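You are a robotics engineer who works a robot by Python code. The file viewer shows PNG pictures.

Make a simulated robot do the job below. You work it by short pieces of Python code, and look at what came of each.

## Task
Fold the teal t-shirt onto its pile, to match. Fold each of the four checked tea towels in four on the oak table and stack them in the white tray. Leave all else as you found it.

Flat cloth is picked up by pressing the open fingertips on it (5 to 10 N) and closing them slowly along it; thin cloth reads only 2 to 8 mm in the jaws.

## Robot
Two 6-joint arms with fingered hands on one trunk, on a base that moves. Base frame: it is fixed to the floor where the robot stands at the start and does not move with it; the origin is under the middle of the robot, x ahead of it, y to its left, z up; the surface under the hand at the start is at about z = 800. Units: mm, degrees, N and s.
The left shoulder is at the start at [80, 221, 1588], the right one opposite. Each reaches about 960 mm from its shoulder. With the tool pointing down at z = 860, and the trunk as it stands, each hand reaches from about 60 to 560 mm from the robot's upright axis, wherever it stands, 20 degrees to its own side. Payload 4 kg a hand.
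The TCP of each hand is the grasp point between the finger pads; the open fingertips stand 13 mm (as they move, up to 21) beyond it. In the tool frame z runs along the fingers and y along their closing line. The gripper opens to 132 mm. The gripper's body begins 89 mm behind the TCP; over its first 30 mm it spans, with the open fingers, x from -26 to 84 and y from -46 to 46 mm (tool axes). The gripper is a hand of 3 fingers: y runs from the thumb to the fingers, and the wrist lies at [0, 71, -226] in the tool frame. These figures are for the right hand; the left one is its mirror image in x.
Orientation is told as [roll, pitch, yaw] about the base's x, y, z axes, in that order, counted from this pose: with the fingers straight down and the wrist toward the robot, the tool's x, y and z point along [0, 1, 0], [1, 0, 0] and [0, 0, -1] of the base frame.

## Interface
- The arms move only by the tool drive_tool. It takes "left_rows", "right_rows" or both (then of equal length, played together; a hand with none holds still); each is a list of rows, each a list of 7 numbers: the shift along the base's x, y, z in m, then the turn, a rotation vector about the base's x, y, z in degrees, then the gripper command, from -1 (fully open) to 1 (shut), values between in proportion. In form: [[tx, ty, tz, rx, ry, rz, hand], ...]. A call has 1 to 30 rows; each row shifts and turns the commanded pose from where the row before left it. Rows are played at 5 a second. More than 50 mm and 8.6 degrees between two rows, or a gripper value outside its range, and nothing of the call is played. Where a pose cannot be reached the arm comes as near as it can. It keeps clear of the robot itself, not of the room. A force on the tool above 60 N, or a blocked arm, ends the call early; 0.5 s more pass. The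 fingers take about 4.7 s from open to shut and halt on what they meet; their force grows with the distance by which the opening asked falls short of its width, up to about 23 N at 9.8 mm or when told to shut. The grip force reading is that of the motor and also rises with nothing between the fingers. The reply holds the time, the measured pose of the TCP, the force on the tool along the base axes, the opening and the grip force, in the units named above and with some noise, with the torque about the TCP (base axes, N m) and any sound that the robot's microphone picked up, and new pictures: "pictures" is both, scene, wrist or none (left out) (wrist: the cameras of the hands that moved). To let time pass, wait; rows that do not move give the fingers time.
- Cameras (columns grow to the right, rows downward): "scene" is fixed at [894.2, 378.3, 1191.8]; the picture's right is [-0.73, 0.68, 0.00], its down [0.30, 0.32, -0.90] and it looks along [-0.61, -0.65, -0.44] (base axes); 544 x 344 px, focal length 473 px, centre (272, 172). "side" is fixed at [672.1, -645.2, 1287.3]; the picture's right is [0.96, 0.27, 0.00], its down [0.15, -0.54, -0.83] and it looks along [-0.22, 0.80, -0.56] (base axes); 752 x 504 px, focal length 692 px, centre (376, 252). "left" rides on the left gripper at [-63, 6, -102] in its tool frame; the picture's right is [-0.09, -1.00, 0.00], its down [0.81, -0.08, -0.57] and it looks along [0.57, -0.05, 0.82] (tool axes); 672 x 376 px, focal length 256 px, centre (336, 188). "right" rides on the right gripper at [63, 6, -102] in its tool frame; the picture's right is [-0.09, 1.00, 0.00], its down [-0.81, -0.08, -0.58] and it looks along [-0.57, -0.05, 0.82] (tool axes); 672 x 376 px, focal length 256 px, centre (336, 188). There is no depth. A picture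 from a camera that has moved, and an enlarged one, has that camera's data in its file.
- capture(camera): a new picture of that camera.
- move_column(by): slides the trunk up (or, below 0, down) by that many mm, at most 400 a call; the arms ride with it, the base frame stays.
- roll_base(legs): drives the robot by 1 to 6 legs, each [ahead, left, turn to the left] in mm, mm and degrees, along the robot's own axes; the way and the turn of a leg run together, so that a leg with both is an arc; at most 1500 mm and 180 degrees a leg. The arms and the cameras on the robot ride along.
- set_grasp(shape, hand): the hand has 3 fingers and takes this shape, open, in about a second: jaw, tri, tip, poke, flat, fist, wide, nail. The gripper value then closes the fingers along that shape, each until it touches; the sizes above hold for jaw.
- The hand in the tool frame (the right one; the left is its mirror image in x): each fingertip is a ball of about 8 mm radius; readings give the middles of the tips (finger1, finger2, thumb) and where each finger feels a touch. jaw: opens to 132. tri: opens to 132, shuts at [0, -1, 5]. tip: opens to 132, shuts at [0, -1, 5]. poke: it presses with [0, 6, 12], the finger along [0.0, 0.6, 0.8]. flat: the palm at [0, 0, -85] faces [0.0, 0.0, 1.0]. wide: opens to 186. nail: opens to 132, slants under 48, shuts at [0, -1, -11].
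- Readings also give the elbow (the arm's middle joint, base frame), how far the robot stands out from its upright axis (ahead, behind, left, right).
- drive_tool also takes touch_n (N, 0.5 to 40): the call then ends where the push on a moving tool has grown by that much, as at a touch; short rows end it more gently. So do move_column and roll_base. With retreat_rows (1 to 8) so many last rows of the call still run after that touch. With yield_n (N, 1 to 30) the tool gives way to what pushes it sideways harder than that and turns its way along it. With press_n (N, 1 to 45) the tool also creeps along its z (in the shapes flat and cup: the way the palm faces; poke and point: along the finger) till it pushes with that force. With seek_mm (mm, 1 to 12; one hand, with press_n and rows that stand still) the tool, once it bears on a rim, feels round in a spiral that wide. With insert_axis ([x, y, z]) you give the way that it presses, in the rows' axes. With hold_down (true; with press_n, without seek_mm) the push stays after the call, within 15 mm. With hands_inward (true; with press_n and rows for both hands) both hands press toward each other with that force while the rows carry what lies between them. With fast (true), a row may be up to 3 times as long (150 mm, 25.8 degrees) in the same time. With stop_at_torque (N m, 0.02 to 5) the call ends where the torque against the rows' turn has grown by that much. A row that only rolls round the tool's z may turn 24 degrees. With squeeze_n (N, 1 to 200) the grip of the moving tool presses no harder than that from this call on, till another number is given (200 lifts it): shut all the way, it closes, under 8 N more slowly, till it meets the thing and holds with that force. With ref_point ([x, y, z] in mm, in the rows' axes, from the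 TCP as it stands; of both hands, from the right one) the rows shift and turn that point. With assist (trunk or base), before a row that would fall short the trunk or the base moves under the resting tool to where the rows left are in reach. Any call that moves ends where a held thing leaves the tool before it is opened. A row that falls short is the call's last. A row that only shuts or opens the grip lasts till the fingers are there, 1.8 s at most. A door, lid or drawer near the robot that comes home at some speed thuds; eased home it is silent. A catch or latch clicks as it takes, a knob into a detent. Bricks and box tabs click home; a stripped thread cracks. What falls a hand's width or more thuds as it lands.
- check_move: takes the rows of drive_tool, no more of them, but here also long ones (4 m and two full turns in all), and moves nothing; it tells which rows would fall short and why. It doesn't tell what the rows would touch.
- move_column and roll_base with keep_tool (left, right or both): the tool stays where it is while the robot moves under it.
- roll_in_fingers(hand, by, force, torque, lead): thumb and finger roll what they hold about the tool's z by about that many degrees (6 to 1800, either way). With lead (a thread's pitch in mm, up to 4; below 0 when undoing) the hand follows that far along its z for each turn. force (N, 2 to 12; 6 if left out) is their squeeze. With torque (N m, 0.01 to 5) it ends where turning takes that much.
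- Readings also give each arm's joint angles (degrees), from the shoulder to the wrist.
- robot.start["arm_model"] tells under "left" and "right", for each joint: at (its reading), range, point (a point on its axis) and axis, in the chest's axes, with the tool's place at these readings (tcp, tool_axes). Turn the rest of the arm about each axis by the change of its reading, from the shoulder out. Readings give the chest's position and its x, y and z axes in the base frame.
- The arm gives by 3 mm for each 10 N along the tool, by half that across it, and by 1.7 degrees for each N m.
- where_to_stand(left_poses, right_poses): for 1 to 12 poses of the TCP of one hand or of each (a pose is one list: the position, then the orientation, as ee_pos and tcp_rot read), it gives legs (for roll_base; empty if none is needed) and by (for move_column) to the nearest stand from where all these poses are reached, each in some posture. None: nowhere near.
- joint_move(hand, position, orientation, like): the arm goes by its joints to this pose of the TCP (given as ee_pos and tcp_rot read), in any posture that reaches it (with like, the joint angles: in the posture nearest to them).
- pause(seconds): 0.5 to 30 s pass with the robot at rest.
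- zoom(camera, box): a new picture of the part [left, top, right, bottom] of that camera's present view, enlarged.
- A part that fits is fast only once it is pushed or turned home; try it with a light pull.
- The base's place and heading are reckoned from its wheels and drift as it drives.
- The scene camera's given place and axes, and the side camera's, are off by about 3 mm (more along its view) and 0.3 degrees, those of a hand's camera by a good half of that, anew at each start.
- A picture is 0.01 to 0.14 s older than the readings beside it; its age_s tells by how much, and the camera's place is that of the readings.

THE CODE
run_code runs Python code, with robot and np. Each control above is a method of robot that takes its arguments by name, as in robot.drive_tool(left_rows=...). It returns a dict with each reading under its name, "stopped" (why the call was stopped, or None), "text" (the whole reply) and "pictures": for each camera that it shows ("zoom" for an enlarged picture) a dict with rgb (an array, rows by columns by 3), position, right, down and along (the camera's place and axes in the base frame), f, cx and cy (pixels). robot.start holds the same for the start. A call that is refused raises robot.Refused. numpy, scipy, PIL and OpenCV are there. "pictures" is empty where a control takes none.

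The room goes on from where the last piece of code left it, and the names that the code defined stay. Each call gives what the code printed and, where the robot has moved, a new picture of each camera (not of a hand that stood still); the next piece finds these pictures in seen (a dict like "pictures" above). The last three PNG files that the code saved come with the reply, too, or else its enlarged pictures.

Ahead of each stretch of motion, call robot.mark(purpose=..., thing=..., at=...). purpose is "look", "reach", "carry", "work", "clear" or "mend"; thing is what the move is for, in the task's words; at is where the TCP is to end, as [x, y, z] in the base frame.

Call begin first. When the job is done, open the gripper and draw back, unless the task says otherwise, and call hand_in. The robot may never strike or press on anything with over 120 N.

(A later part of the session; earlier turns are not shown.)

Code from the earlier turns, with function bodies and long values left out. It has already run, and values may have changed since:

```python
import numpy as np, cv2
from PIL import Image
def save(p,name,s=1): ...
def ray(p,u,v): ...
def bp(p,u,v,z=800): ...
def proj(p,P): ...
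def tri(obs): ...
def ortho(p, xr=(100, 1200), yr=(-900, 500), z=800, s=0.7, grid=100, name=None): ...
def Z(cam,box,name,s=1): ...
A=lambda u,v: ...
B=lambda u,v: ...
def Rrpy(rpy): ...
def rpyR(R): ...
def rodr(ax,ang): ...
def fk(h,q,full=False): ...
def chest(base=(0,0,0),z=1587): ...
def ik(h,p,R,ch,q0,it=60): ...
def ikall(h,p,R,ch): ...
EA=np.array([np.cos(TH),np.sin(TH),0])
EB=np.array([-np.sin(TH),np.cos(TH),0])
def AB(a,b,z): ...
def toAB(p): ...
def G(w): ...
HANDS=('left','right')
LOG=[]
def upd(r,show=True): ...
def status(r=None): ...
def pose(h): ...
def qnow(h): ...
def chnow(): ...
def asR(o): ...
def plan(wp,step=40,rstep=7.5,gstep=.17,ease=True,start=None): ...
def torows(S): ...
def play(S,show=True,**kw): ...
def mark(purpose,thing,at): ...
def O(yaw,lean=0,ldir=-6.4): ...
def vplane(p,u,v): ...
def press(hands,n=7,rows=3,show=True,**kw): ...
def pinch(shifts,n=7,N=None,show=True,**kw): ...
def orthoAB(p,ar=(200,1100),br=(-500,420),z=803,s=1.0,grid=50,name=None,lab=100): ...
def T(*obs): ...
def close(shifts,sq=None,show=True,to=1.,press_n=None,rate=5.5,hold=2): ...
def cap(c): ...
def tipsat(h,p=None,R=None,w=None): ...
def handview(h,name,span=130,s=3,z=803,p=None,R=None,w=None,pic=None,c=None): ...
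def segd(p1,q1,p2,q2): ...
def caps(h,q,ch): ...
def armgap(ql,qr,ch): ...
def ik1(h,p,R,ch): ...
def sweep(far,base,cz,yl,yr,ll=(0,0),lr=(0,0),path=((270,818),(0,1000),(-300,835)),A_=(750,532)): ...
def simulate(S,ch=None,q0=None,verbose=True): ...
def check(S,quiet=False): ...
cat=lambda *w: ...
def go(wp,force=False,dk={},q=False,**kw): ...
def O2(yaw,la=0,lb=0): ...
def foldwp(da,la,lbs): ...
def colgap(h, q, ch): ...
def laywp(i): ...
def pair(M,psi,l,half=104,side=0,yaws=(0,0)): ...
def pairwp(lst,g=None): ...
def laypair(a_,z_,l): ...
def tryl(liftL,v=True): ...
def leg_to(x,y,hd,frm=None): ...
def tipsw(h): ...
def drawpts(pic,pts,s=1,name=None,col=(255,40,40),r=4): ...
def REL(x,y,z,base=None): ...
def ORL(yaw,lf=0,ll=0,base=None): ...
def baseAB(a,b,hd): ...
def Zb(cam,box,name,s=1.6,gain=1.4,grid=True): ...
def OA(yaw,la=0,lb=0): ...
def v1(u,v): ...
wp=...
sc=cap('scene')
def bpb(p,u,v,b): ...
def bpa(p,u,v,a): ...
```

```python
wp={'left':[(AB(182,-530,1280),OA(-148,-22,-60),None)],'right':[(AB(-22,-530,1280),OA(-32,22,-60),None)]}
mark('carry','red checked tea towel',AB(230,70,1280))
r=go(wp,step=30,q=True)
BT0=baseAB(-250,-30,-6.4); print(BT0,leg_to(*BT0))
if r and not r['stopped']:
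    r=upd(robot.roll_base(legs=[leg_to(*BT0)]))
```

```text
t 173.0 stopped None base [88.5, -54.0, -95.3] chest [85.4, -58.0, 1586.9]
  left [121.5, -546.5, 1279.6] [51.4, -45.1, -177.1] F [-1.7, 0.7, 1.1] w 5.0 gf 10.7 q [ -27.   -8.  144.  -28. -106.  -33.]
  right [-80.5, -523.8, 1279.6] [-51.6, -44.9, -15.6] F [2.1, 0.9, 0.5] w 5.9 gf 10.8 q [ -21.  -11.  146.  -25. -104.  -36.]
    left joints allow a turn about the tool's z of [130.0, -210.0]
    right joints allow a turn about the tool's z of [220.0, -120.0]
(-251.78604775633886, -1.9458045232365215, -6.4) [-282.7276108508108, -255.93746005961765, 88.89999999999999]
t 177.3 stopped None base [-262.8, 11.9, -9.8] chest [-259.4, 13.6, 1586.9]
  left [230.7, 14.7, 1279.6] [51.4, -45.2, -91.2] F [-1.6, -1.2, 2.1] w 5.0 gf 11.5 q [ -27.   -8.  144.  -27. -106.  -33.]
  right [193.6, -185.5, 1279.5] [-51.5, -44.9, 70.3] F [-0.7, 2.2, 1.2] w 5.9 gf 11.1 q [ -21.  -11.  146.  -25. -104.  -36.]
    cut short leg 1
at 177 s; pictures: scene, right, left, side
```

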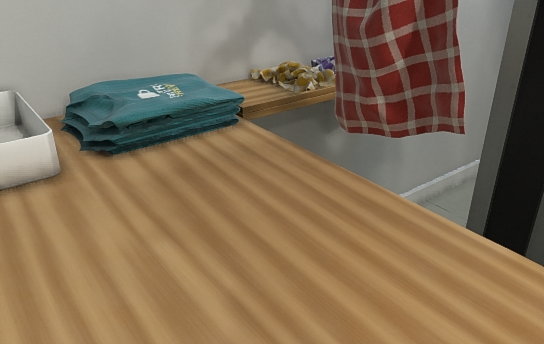

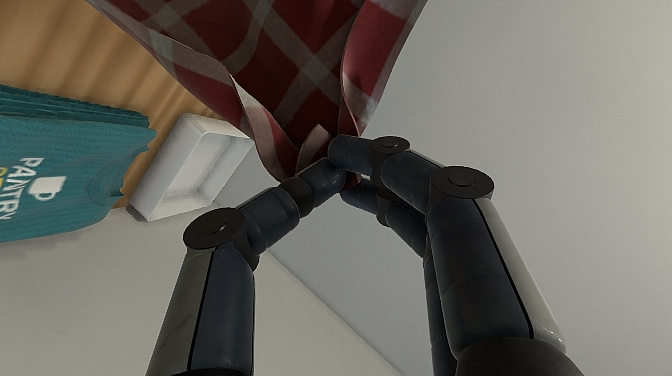

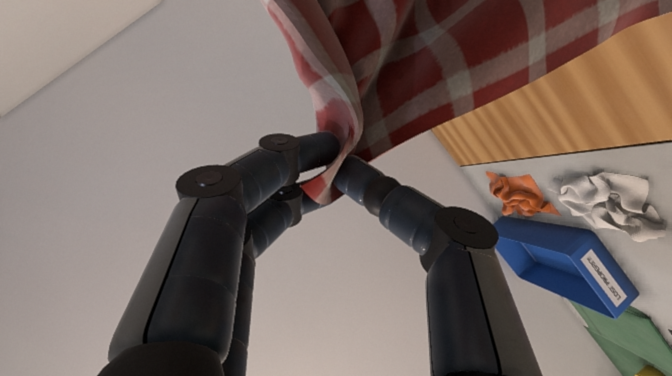

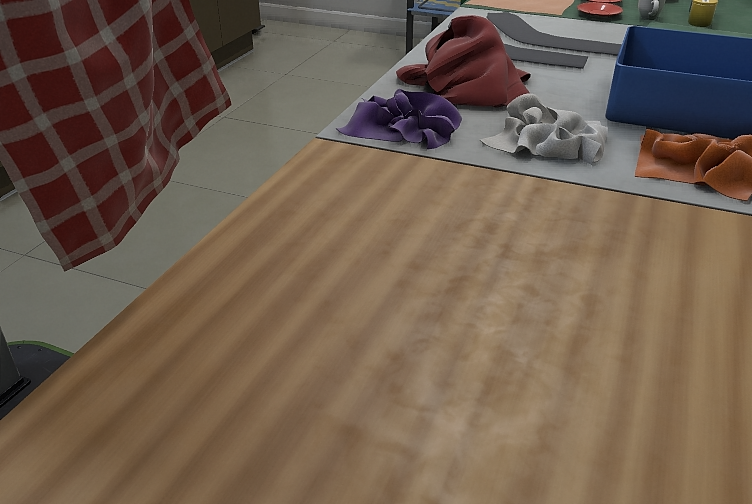

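```python
print(LOG[-1]['text'])
R=seen['right'];L=seen['left']
drawpts(R,[AB(694,-375,891),AB(268,-428,828),AB(1027,-380,802)],1.5,'o1.png')
drawpts(L,[AB(1027,365,802),AB(700,365,802),AB(1027,200,802)],1.5,'o2.png')
```

```text
t: 177.3
left_ee_pos: [230.7, 14.7, 1279.6]
left_tcp_rot: [51.4, -45.2, -91.2]
left_force: [-1.6, -1.2, 2.1]
left_moment: [0.24, 0.21, 0.23]
left_gripper_width: 5.0
left_grasp_force: 11.5
left_shape: jaw
left_fingertips: [[-12.2, 8.2, 4.2], [12.3, 5.8, 2.4], [-0.8, -6.3, 1.1]]
left_joint angles: [-27.3, -8.2, 0.0, 144.1, -27.4, -106.0, -33.0]
left_elbow: [-159.0, 228.0, 1210.0]
right_ee_pos: [193.6, -185.5, 1279.5]
right_tcp_rot: [-51.5, -44.9, 70.3]
right_force: [-0.7, 2.2, 1.2]
right_moment: [-0.04, 0.31, -0.19]
right_gripper_width: 5.9
right_grasp_force: 11.1
right_shape: jaw
right_fingertips: [[11.9, 4.1, 1.0], [-12.0, 6.6, 4.4], [0.2, -5.1, 0.5]]
right_joint angles: [-20.9, -10.9, 0.0, 146.5, -25.2, -104.3, -36.1]
right_elbow: [-253.0, -224.0, 1212.0]
trunk travel left (down, up): [-839.0, 1.0]
robot x, y, heading: [-262.8, 11.9, -9.8]
stands out: [510.0, 290.0, 320.0, 310.0]
chest position: [-259.4, 13.6, 1586.9]
chest axes: [[0.986, -0.1665, -0.0019], [0.1665, 0.986, -0.0001], [0.0019, -0.0003, 1.0]]
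cut short: leg 1
at 177 s; pictures: o1.png, o2.png
```

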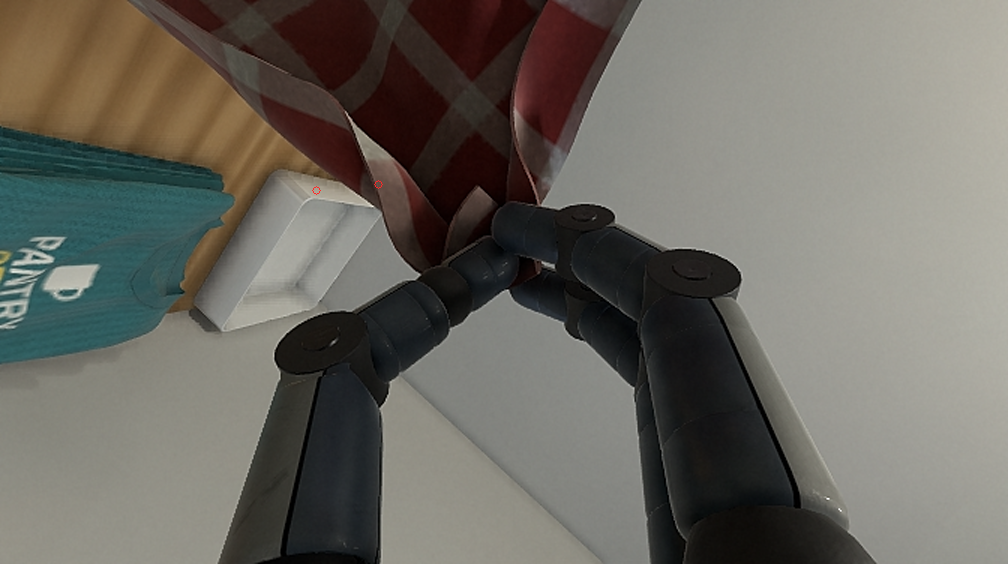

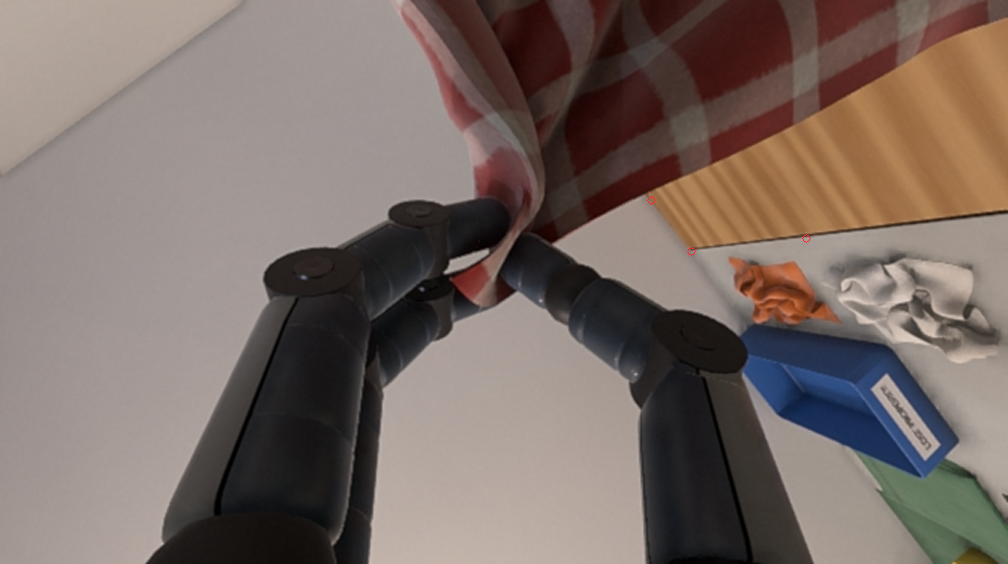

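```python
wp={'left':[(AB(190,45,1130),OA(-60,44,-20),None),(AB(185,48,970),OA(-62,22,-20),None)],
    'right':[(AB(195,-160,1160),OA(60,46,20),None),(AB(195,-156,1005),OA(62,24,22),None)]}
mark('work','red checked tea towel',AB(680,48,840))
r=go(wp,step=36)
if r and not r['stopped']:
    r=upd(robot.move_column(by=-100))
    b=Zb('side',[0,0,380,400],'z1.png',1.2); c=Zb('scene',[280,0,544,240],'z3.png',1.6)
```

```text
left n 10 maxerr 0.0@0 qmin [ -29.  -15.  102.  -27. -106.  -36.] qmax [-21.  -8. 143. -15. -98. -27.] dq 7 elbow z 1210
right n 10 maxerr 0.2@1 qmin [ -20.  -15.  107.  -25. -104.  -50.] qmax [-13.  -8. 146. -14. -98. -36.] dq 7 elbow z 1211
  arm gap 91@5
t 180.1 stopped None base [-262.8, 11.9, -9.8] chest [-260.2, 13.6, 1586.9]
  left [188.2, 27.2, 970.8] [11.1, -27.9, -71.1] F [-0.2, -0.8, 1.1] w 5.0 gf 11.3 q [-21.  -9. 103. -15. -98. -36.]
  right [174.6, -176.5, 1005.5] [-12.1, -30.6, 59.0] F [0.3, 1.5, 1.3] w 5.9 gf 11.3 q [-13.  -8. 108. -14. -98. -50.]
    left joints allow a turn about the tool's z of [110.0, -210.0]
    right joints allow a turn about the tool's z of [230.0, -100.0]
t 181.9 stopped None base [-262.8, 11.9, -9.8] chest [-260.1, 13.6, 1486.7]
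  left [187.4, 27.2, 871.4] [11.1, -27.8, -71.1] F [0.1, -0.5, 1.4] w 5.0 gf 11.1 q [-21.  -9. 104. -15. -98. -36.]
  right [175.1, -176.8, 906.5] [-12.2, -30.5, 59.0] F [-0.1, 1.2, 1.3] w 5.9 gf 10.6 q [-13.  -8. 108. -14. -98. -50.]
at 182 s; pictures: scene, right, left, side, z1.png, z3.png
```

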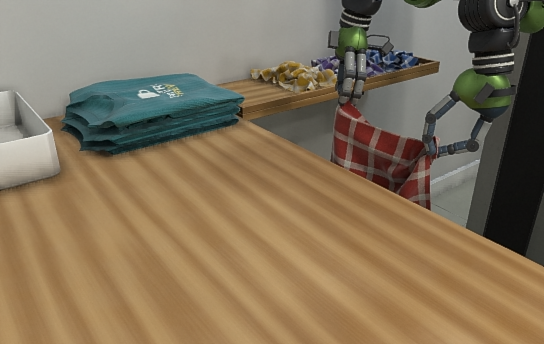

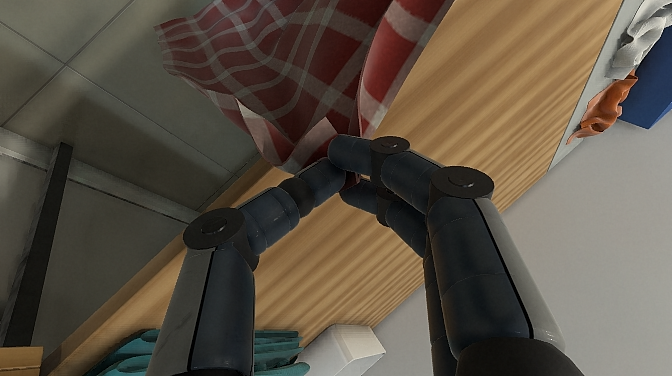

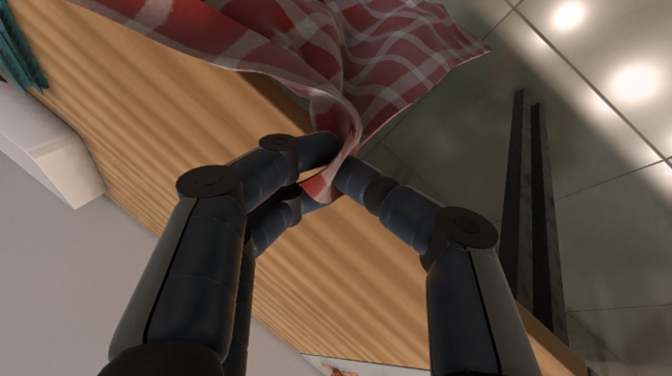

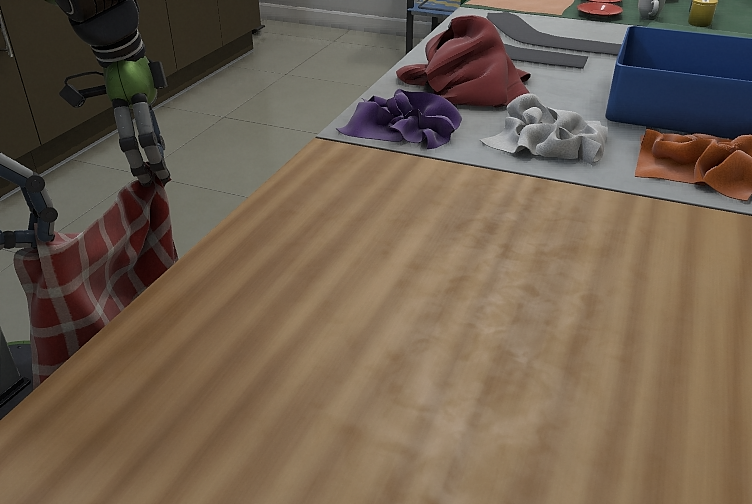

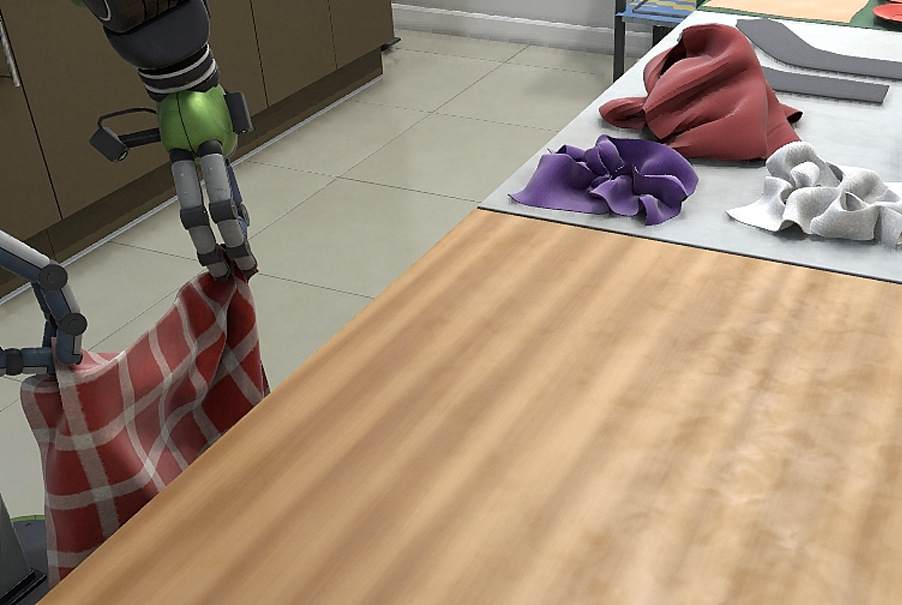

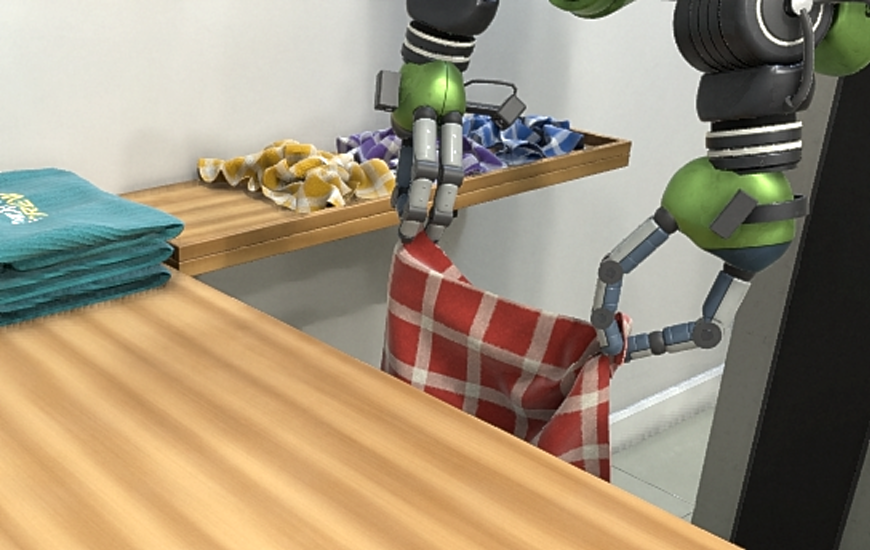

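```python
wp={'left':[(AB(268,42,858),OA(-65,14,-20),None)],'right':[(AB(290,-186,862),OA(62,14,22),None)]}
r=go(wp,step=22)
BT=baseAB(110,-35,-6.4)
if r and not r['stopped']:
    r=upd(robot.roll_base(legs=[leg_to(*BT)]))
    for h in HANDS: print(toAB(pose(h)[0]))
    orthoAB(cap('scene'),z=804,name='o2.png',ar=(200,850),br=(-380,300),s=1.2)
```

```text
left n 7 maxerr 0.2@7 qmin [ -21.   -8.   83.  -15. -100.  -46.] qmax [-16.   9. 103. -14. -99. -36.] dq 4 elbow z 1110
right n 7 maxerr 0.0@0 qmin [-13.  -8.  78. -14. -98. -59.] qmax [ -6.  13. 108. -13. -96. -51.] dq 6 elbow z 1110
  arm gap 102@0
t 188.0 stopped None base [-262.9, 11.9, -9.8] chest [-259.0, 13.3, 1486.7]
  left [271.1, 11.5, 857.6] [4.4, -24.2, -72.2] F [-0.9, -1.3, 0.6] w 5.2 gf 10.9 q [ -16.    8.   84.  -14. -100.  -46.]
  right [267.0, -216.6, 861.1] [-1.9, -26.1, 55.9] F [-0.2, 2.0, 0.8] w 5.9 gf 10.7 q [ -7.  12.  79. -13. -97. -59.]
    left joints allow a turn about the tool's z of [120.0, -230.0]
    right joints allow a turn about the tool's z of [240.0, -100.0]
t 191.2 stopped None base [102.4, -41.3, -6.6] chest [104.7, -43.7, 1486.7]
  left [634.2, -19.4, 857.2] [4.4, -24.2, -69.3] F [0.0, -1.6, 0.9] w 5.2 gf 10.8 q [ -16.    8.   84.  -14. -100.  -46.]
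  right [641.3, -247.7, 860.7] [-1.9, -26.1, 58.7] F [-0.2, 1.9, 0.9] w 5.9 gf 11.5 q [ -6.  12.  79. -13. -97. -59.]
[632.4  51.4 857.2]
[ 664.9 -174.7  860.7]
at 191 s; pictures: scene, right, left, side, o2.png
```

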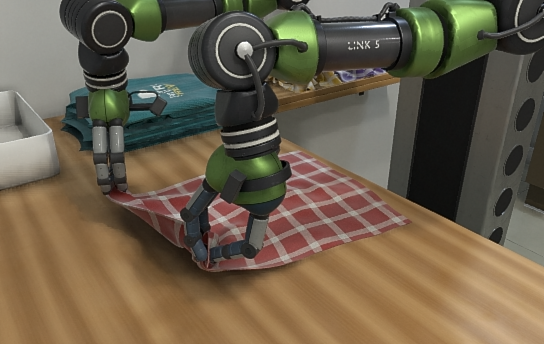

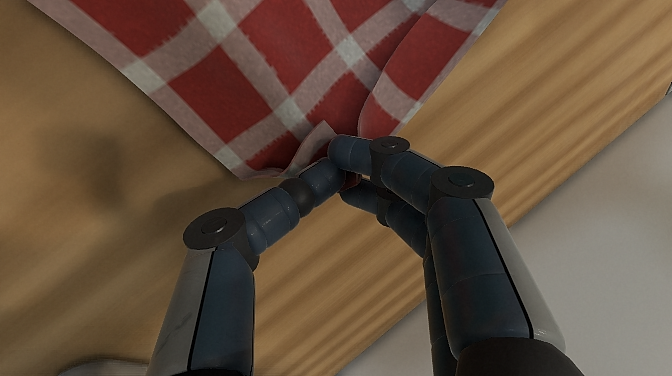

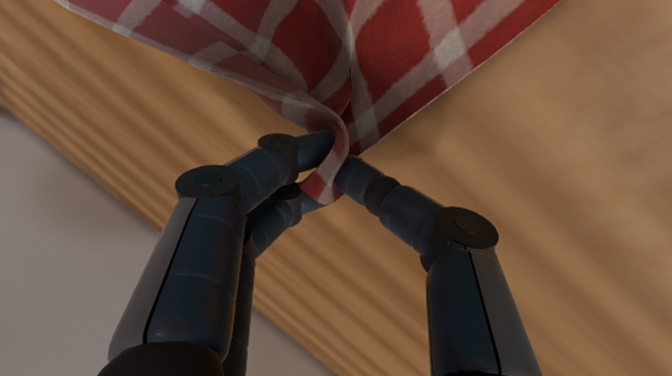

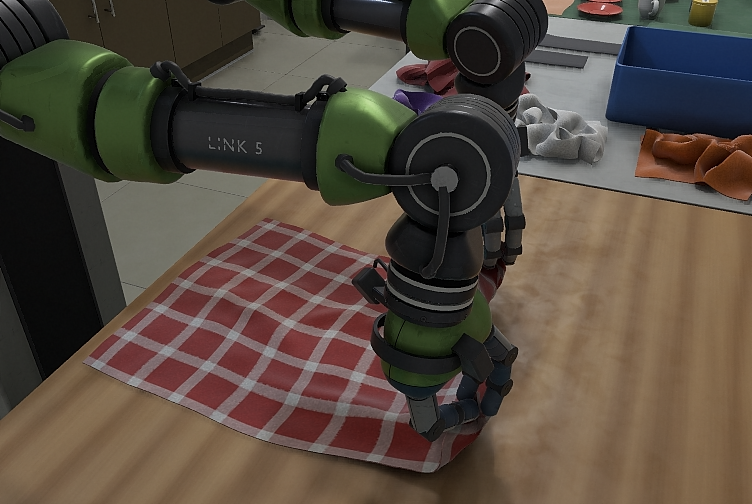

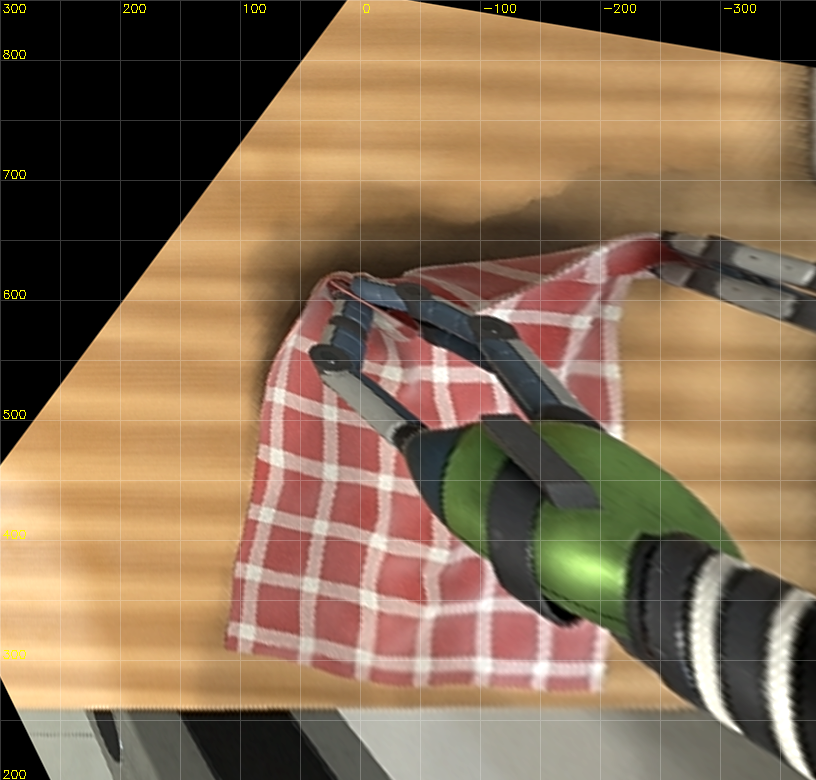

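```python
l=Zb('left',[40,0,420,213],'z1.png',1.6); c=Zb('scene',[90,170,290,296],'z3.png',1.9); a=Zb('right',[180,0,520,190],'z2.png',1.4)
```

```text
at 193 s; pictures: z1.png, z3.png, z2.png
```

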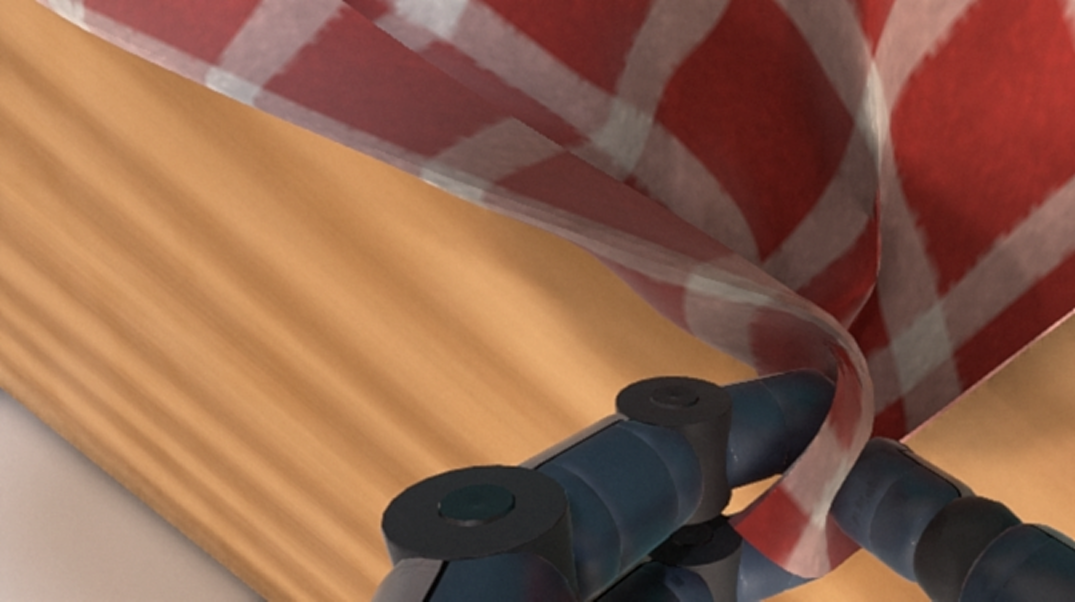

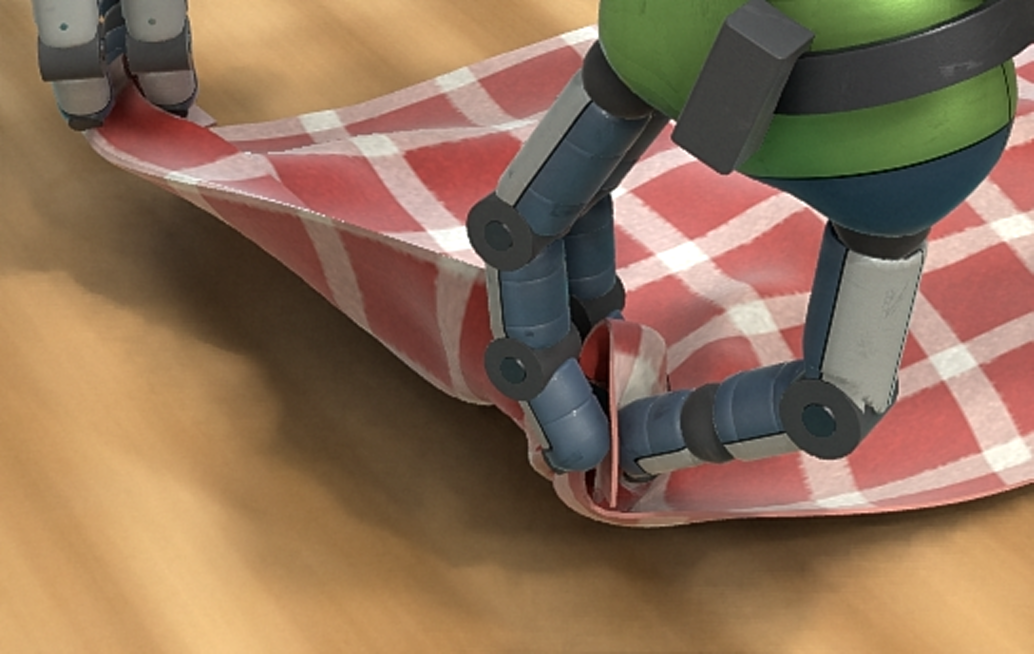

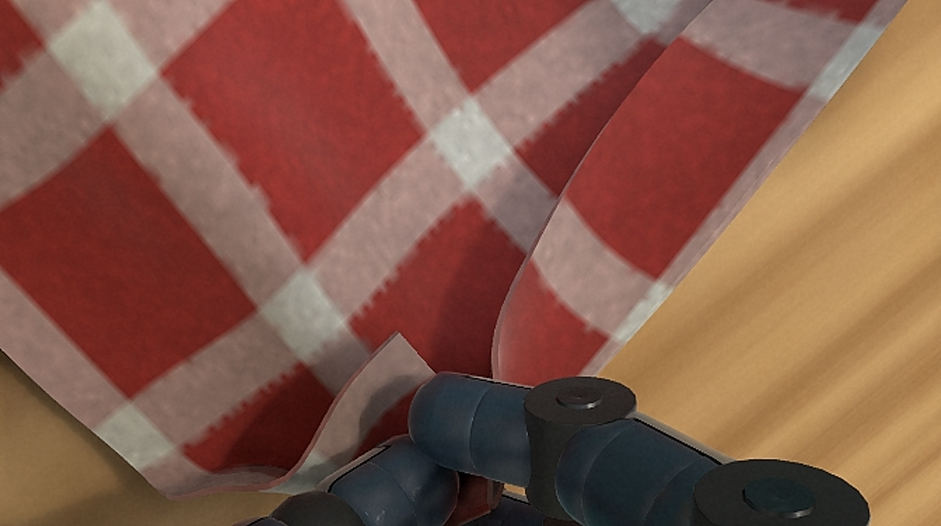

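```python
wp={'left':[(AB(702,55,848),OA(-66,20,-20),None)],'right':[(AB(752,-169,850),OA(64,20,20),None)]}
r=go(wp,step=25)
if r: 
    orthoAB(cap('side'),z=804,name='o1.png',ar=(250,850),br=(-300,250),s=1.3)
    orthoAB(cap('scene'),z=804,name='o2.png',ar=(250,850),br=(-300,250),s=1.3)
```

```text
left n 5 maxerr 0.1@5 qmin [ -16.    8.   71.  -16. -100.  -48.] qmax [-14.  16.  83. -14. -88. -46.] dq 3 elbow z 1121
right n 5 maxerr 0.2@1 qmin [ -8.  13.  59. -16. -96. -59.] qmax [ -6.  24.  78. -13. -84. -52.] dq 5 elbow z 1130
  arm gap 115@5
t 194.7 stopped None base [102.4, -41.2, -6.6] chest [104.5, -43.6, 1486.7]
  left [703.7, -23.6, 848.1] [10.7, -26.3, -75.1] F [-0.3, -2.3, 0.6] w 5.2 gf 11.2 q [-14.  15.  72. -16. -88. -48.]
  right [727.9, -251.2, 850.8] [-9.9, -26.6, 60.0] F [-1.2, 2.8, 0.5] w 5.9 gf 10.8 q [ -8.  23.  60. -16. -84. -52.]
    left joints allow a turn about the tool's z of [100.0, -230.0]
    right joints allow a turn about the tool's z of [230.0, -100.0]
at 195 s; pictures: scene, right, left, side, o1.png, o2.png
```

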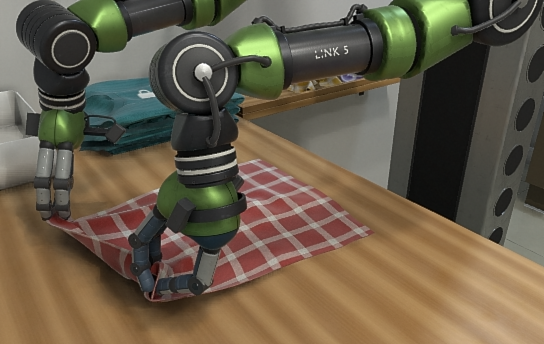

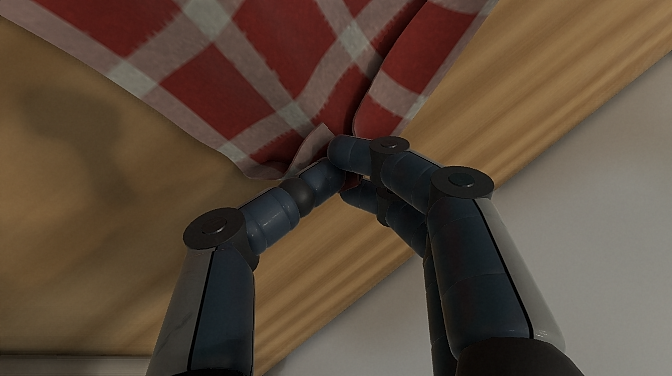

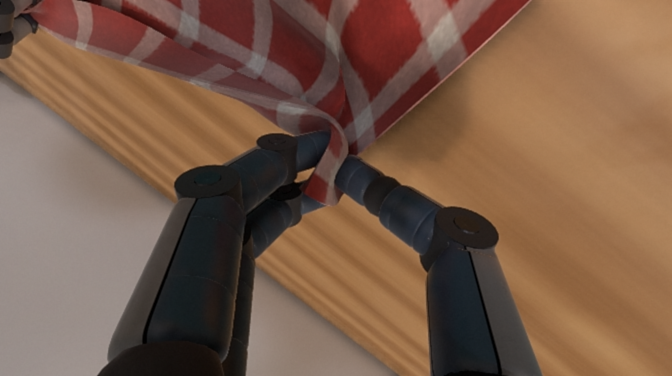

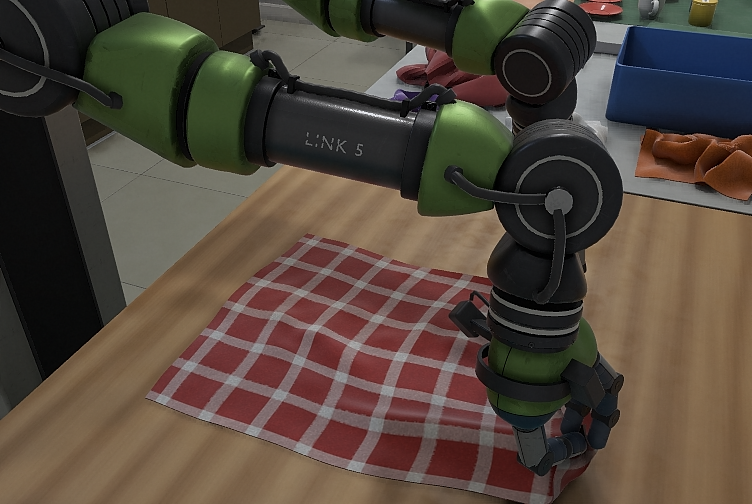

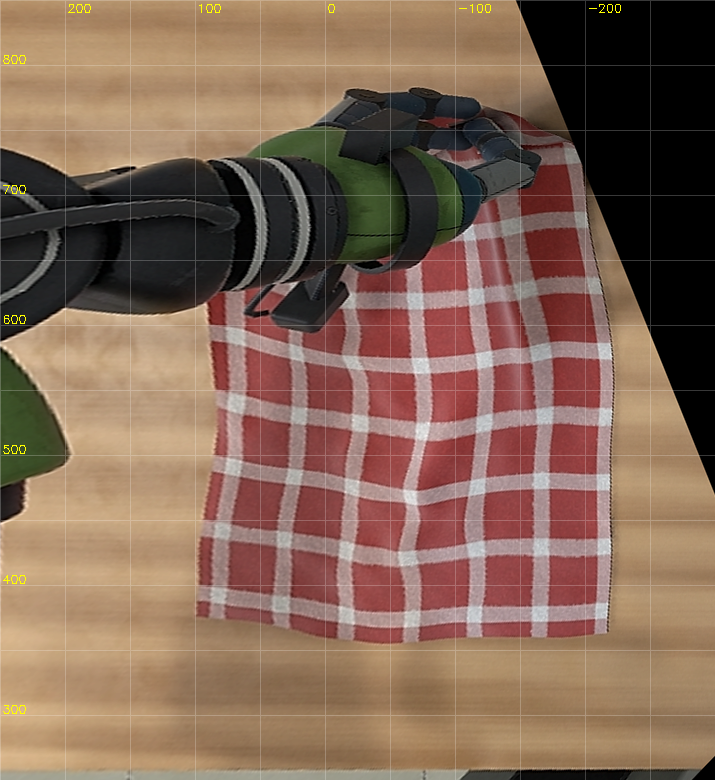

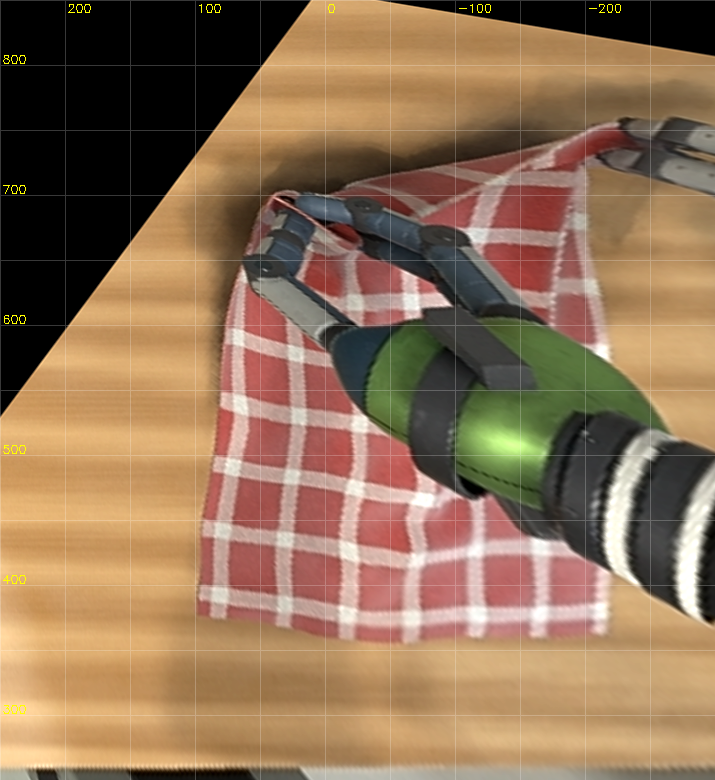

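```python
wp={'left':[(AB(668,55,890),OA(-64,20,-20),None),(AB(600,55,920),OA(-62,18,-20),None),(AB(535,54,890),OA(-60,14,-20),None),(AB(492,54,850),OA(-60,12,-20),None)],
    'right':[(AB(695,-168,915),OA(62,22,20),None),(AB(590,-166,965),OA(60,24,20),None),(AB(480,-164,915),OA(60,16,20),None),(AB(415,-160,855),OA(62,10,20),None)]}
r=go(wp,step=28)
def views(z=806,ar=(250,750),br=(-300,200),s=1.25,name='o1.png'):
    Image.fromarray(np.hstack([orthoAB(cap('side'),z=z,ar=ar,br=br,s=s),orthoAB(cap('scene'),z=z,ar=ar,br=br,s=s)])).save(name)
if r: views()
```

```text
left n 16 maxerr 0.2@1 qmin [ -21.  -10.   71.  -16. -110.  -48.] qmax [-14.  16. 104. -11. -88. -40.] dq 5 elbow z 1110
right n 16 maxerr 0.1@0 qmin [ -18.  -22.   59.  -16. -111.  -53.] qmax [ -8.  24. 118. -12. -84. -46.] dq 9 elbow z 1110
  arm gap 112@4
t 200.4 stopped None base [102.4, -41.2, -6.6] chest [101.5, -43.3, 1486.7]
  left [494.6, -1.0, 850.9] [0.8, -23.5, -66.3] F [0.1, -0.1, 0.9] w 5.0 gf 10.9 q [ -21.  -11.  103.  -11. -105.  -40.]
  right [394.4, -205.8, 855.1] [0.3, -22.1, 55.5] F [0.7, 0.9, 0.5] w 5.9 gf 11.0 q [ -19.  -22.  113.  -12. -104.  -45.]
    left joints allow a turn about the tool's z of [120.0, -220.0]
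    right joints allow a turn about the tool's z of [30.0, -100.0]
at 201 s; pictures: scene, right, left, side, o1.png
```

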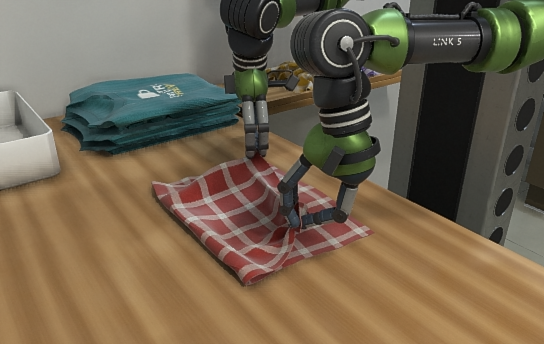

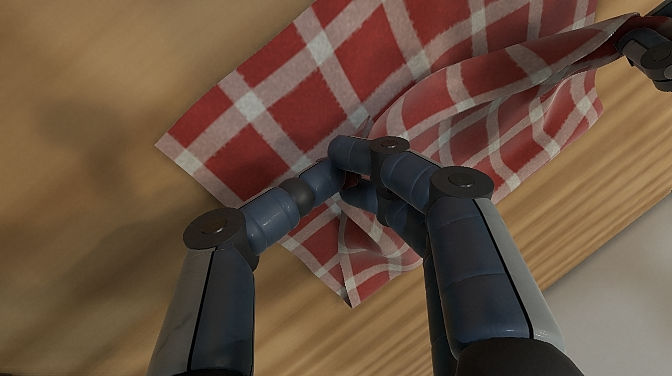

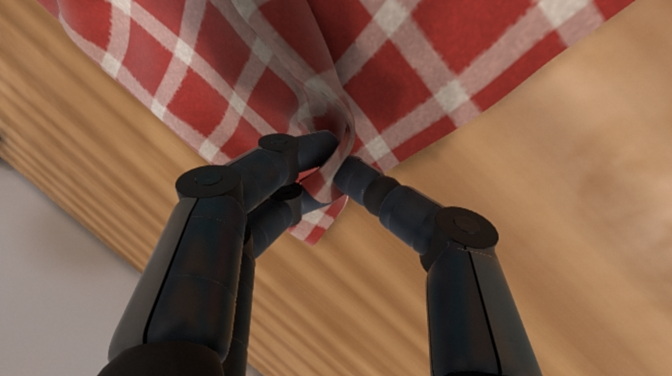

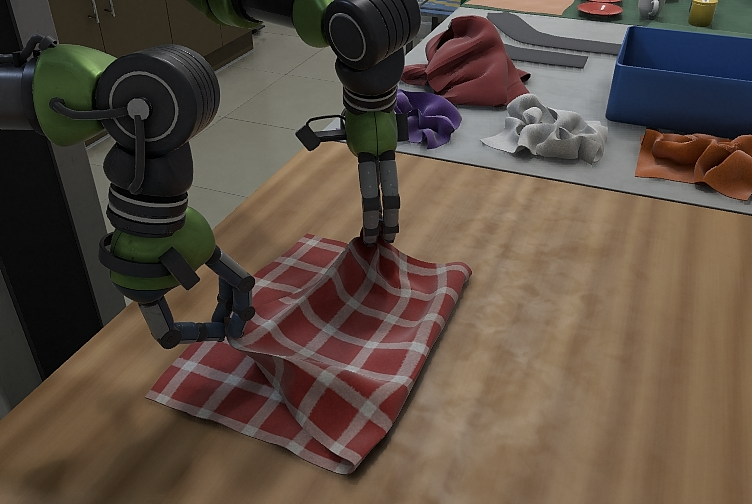

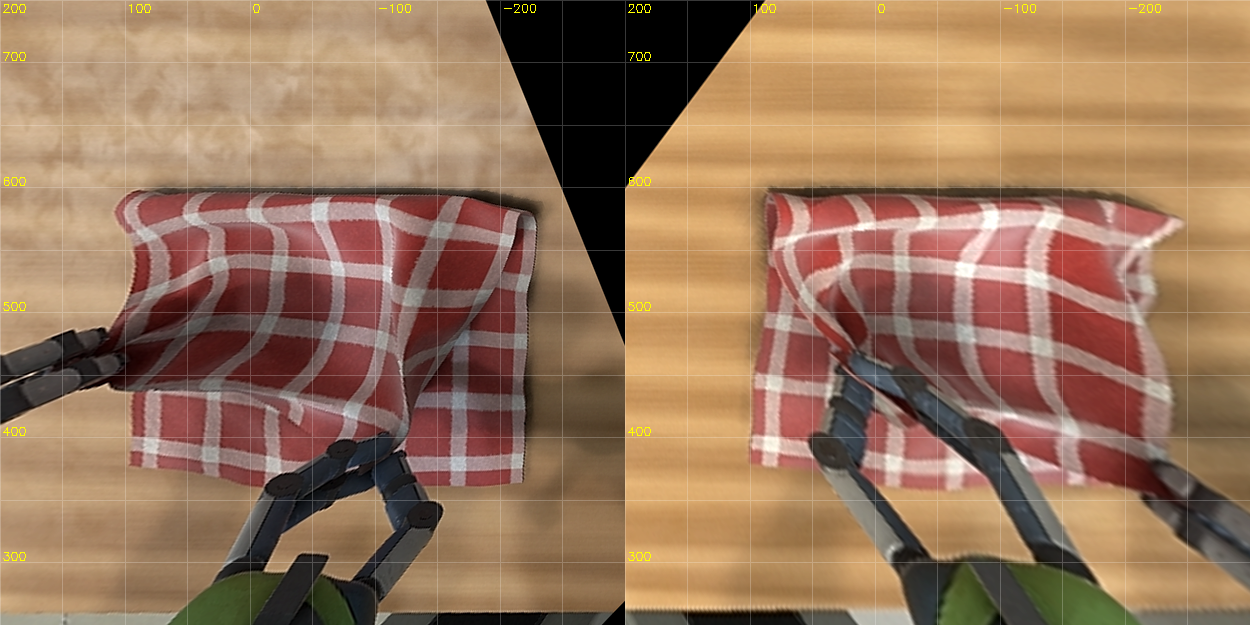

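```python
import time
status()
```

```text
t 200.4 stopped None base [102.4, -41.2, -6.6] chest [101.5, -43.3, 1486.7]
  left [494.6, -1.0, 850.9] [0.8, -23.5, -66.3] F [0.1, -0.1, 0.9] w 5.0 gf 10.9 q [ -21.  -11.  103.  -11. -105.  -40.]
  right [394.4, -205.8, 855.1] [0.3, -22.1, 55.5] F [0.7, 0.9, 0.5] w 5.9 gf 11.0 q [ -19.  -22.  113.  -12. -104.  -45.]
at 201 s; pictures: none, as the robot has not moved
```

```python
views(z=806,ar=(250,750),br=(-300,200),s=1.25,name='o1.png')
ps=Zb('side',[100,100,560,420],'z1.png',s=1.5)
pc=Zb('scene',[120,80,400,270],'z2.png',s=1.8)
print(toAB(pose('left')[0]),toAB(pose('right')[0]))
for h in ['left','right']: print(h,[toAB(np.array(t)).round(0) for t in tipsat(h,*pose(h),None)])
```

```text
[491.6  54.1 850.9] [ 414.9 -160.6  855.1]
left [array([508.,  50., 851.]), array([487.,  38., 851.]), array([487.,  62., 843.])]
right [array([ 410., -144.,  855.]), array([ 431., -155.,  855.]), array([ 410., -169.,  847.])]
at 201 s; pictures: o1.png, z1.png, z2.png
```

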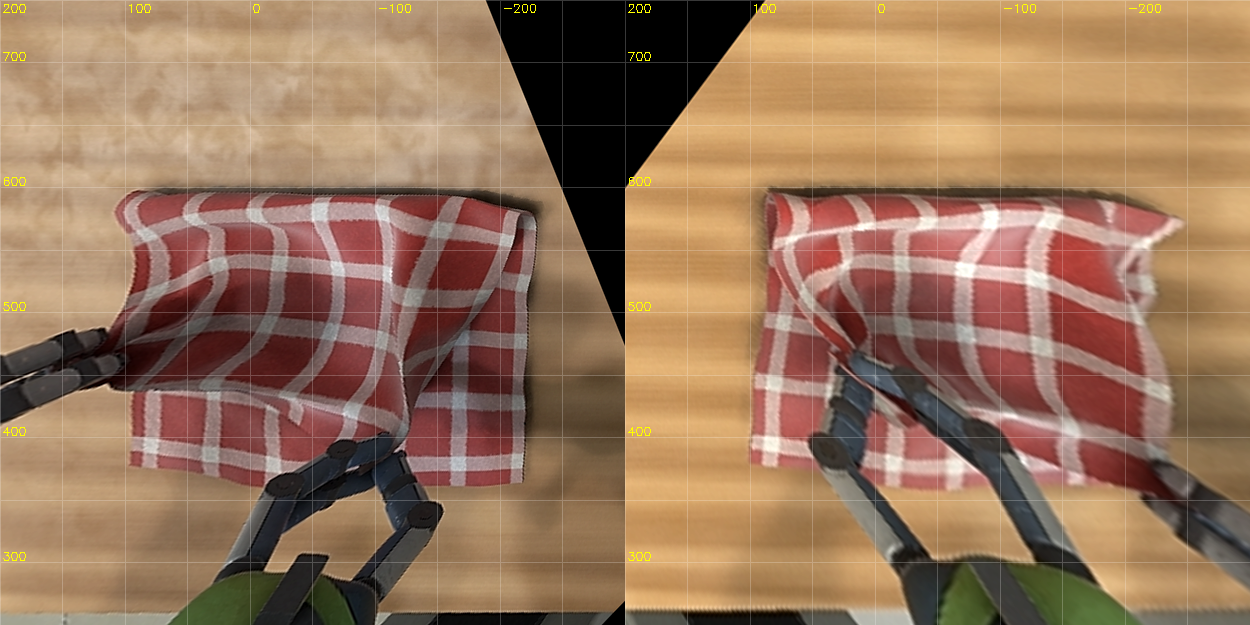

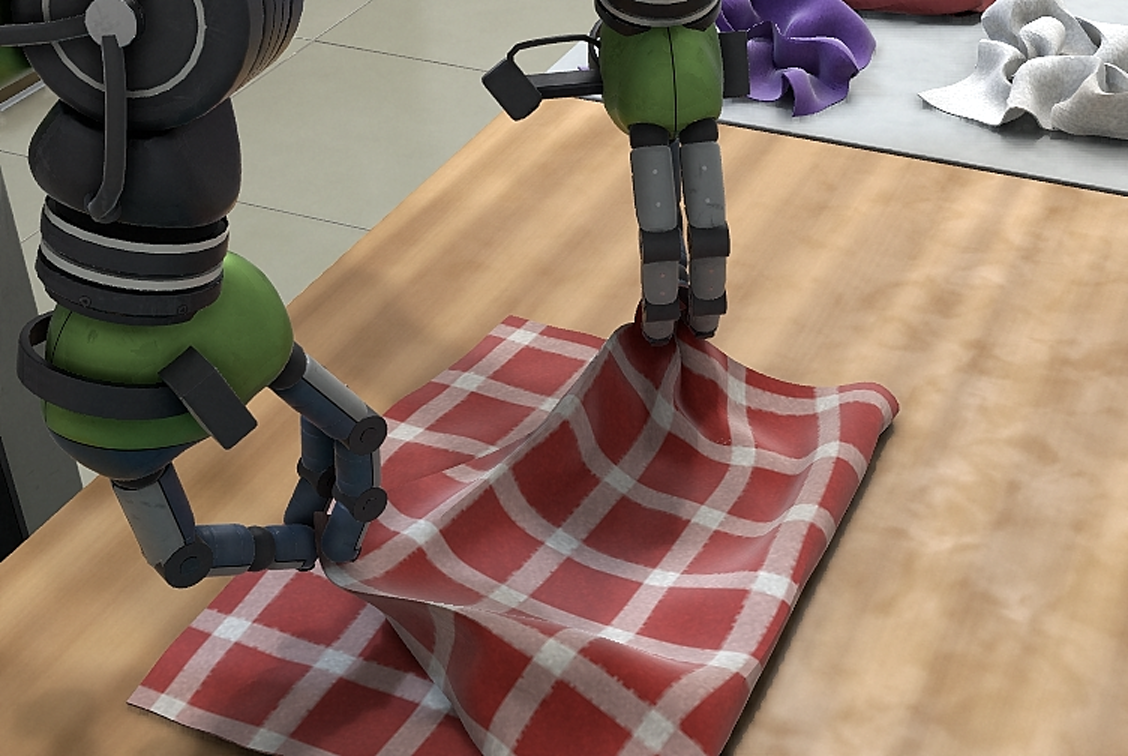

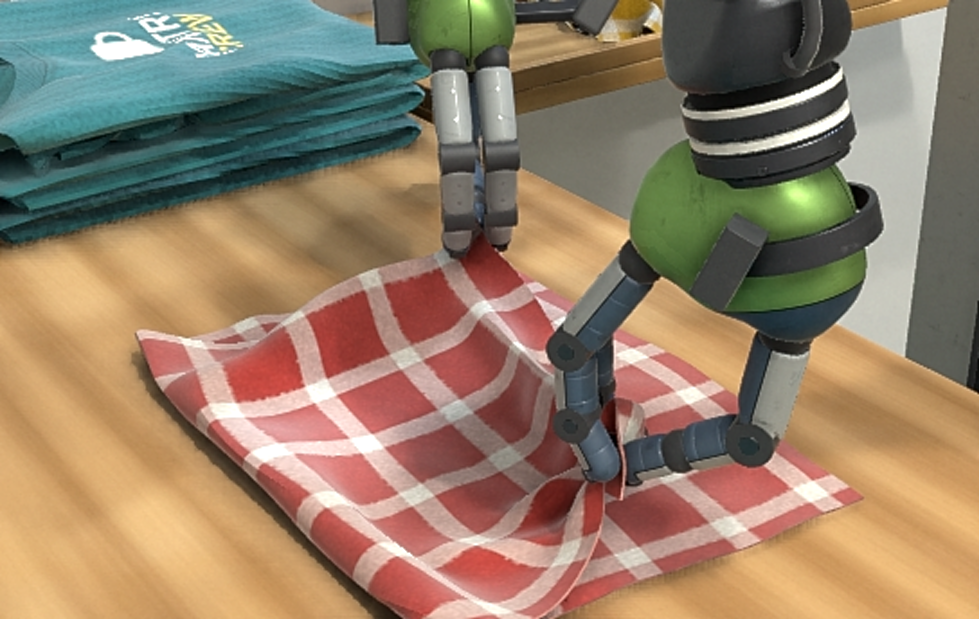

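```python
mark('work','red checked tea towel',AB(388,-160,826))
r=go({'left':[(AB(468,54,826),OA(-55,6,-14),None)],'right':[(AB(390,-160,826),OA(70,6,14),None)]},step=14)
views(z=808,ar=(250,750),br=(-300,200),s=1.25,name='o1.png')
ps=Zb('side',[100,150,560,470],'z1.png',s=1.5)
pc=Zb('scene',[120,100,400,290],'z2.png',s=1.8)
```

```text
left n 4 maxerr 0.1@4 qmin [ -24.  -10.   96.  -11. -111.  -40.] qmax [ -21.   -7.  102.  -11. -105.  -34.] dq 2 elbow z 1110
right n 4 maxerr 0.1@4 qmin [ -26.  -22.  108.  -18. -104.  -46.] qmax [ -19.  -22.  112.  -12. -103.  -45.] dq 3 elbow z 1125
  arm gap 81@4
t 202.2 stopped None base [102.4, -41.2, -6.6] chest [101.6, -43.4, 1486.7]
  left [470.8, 1.8, 826.4] [-3.1, -14.5, -61.2] F [-0.2, 0.0, 0.6] w 5.0 gf 11.1 q [ -24.   -8.   96.  -11. -112.  -34.]
  right [370.3, -202.9, 826.4] [-0.8, -15.6, 63.7] F [0.6, 0.7, 0.6] w 5.9 gf 11.2 q [ -26.  -22.  108.  -18. -103.  -45.]
    left joints allow a turn about the tool's z of [130.0, -10.0]
    right joints allow a turn about the tool's z of [40.0, -100.0]
at 203 s; pictures: scene, right, left, side, o1.png, z1.png, z2.png
```

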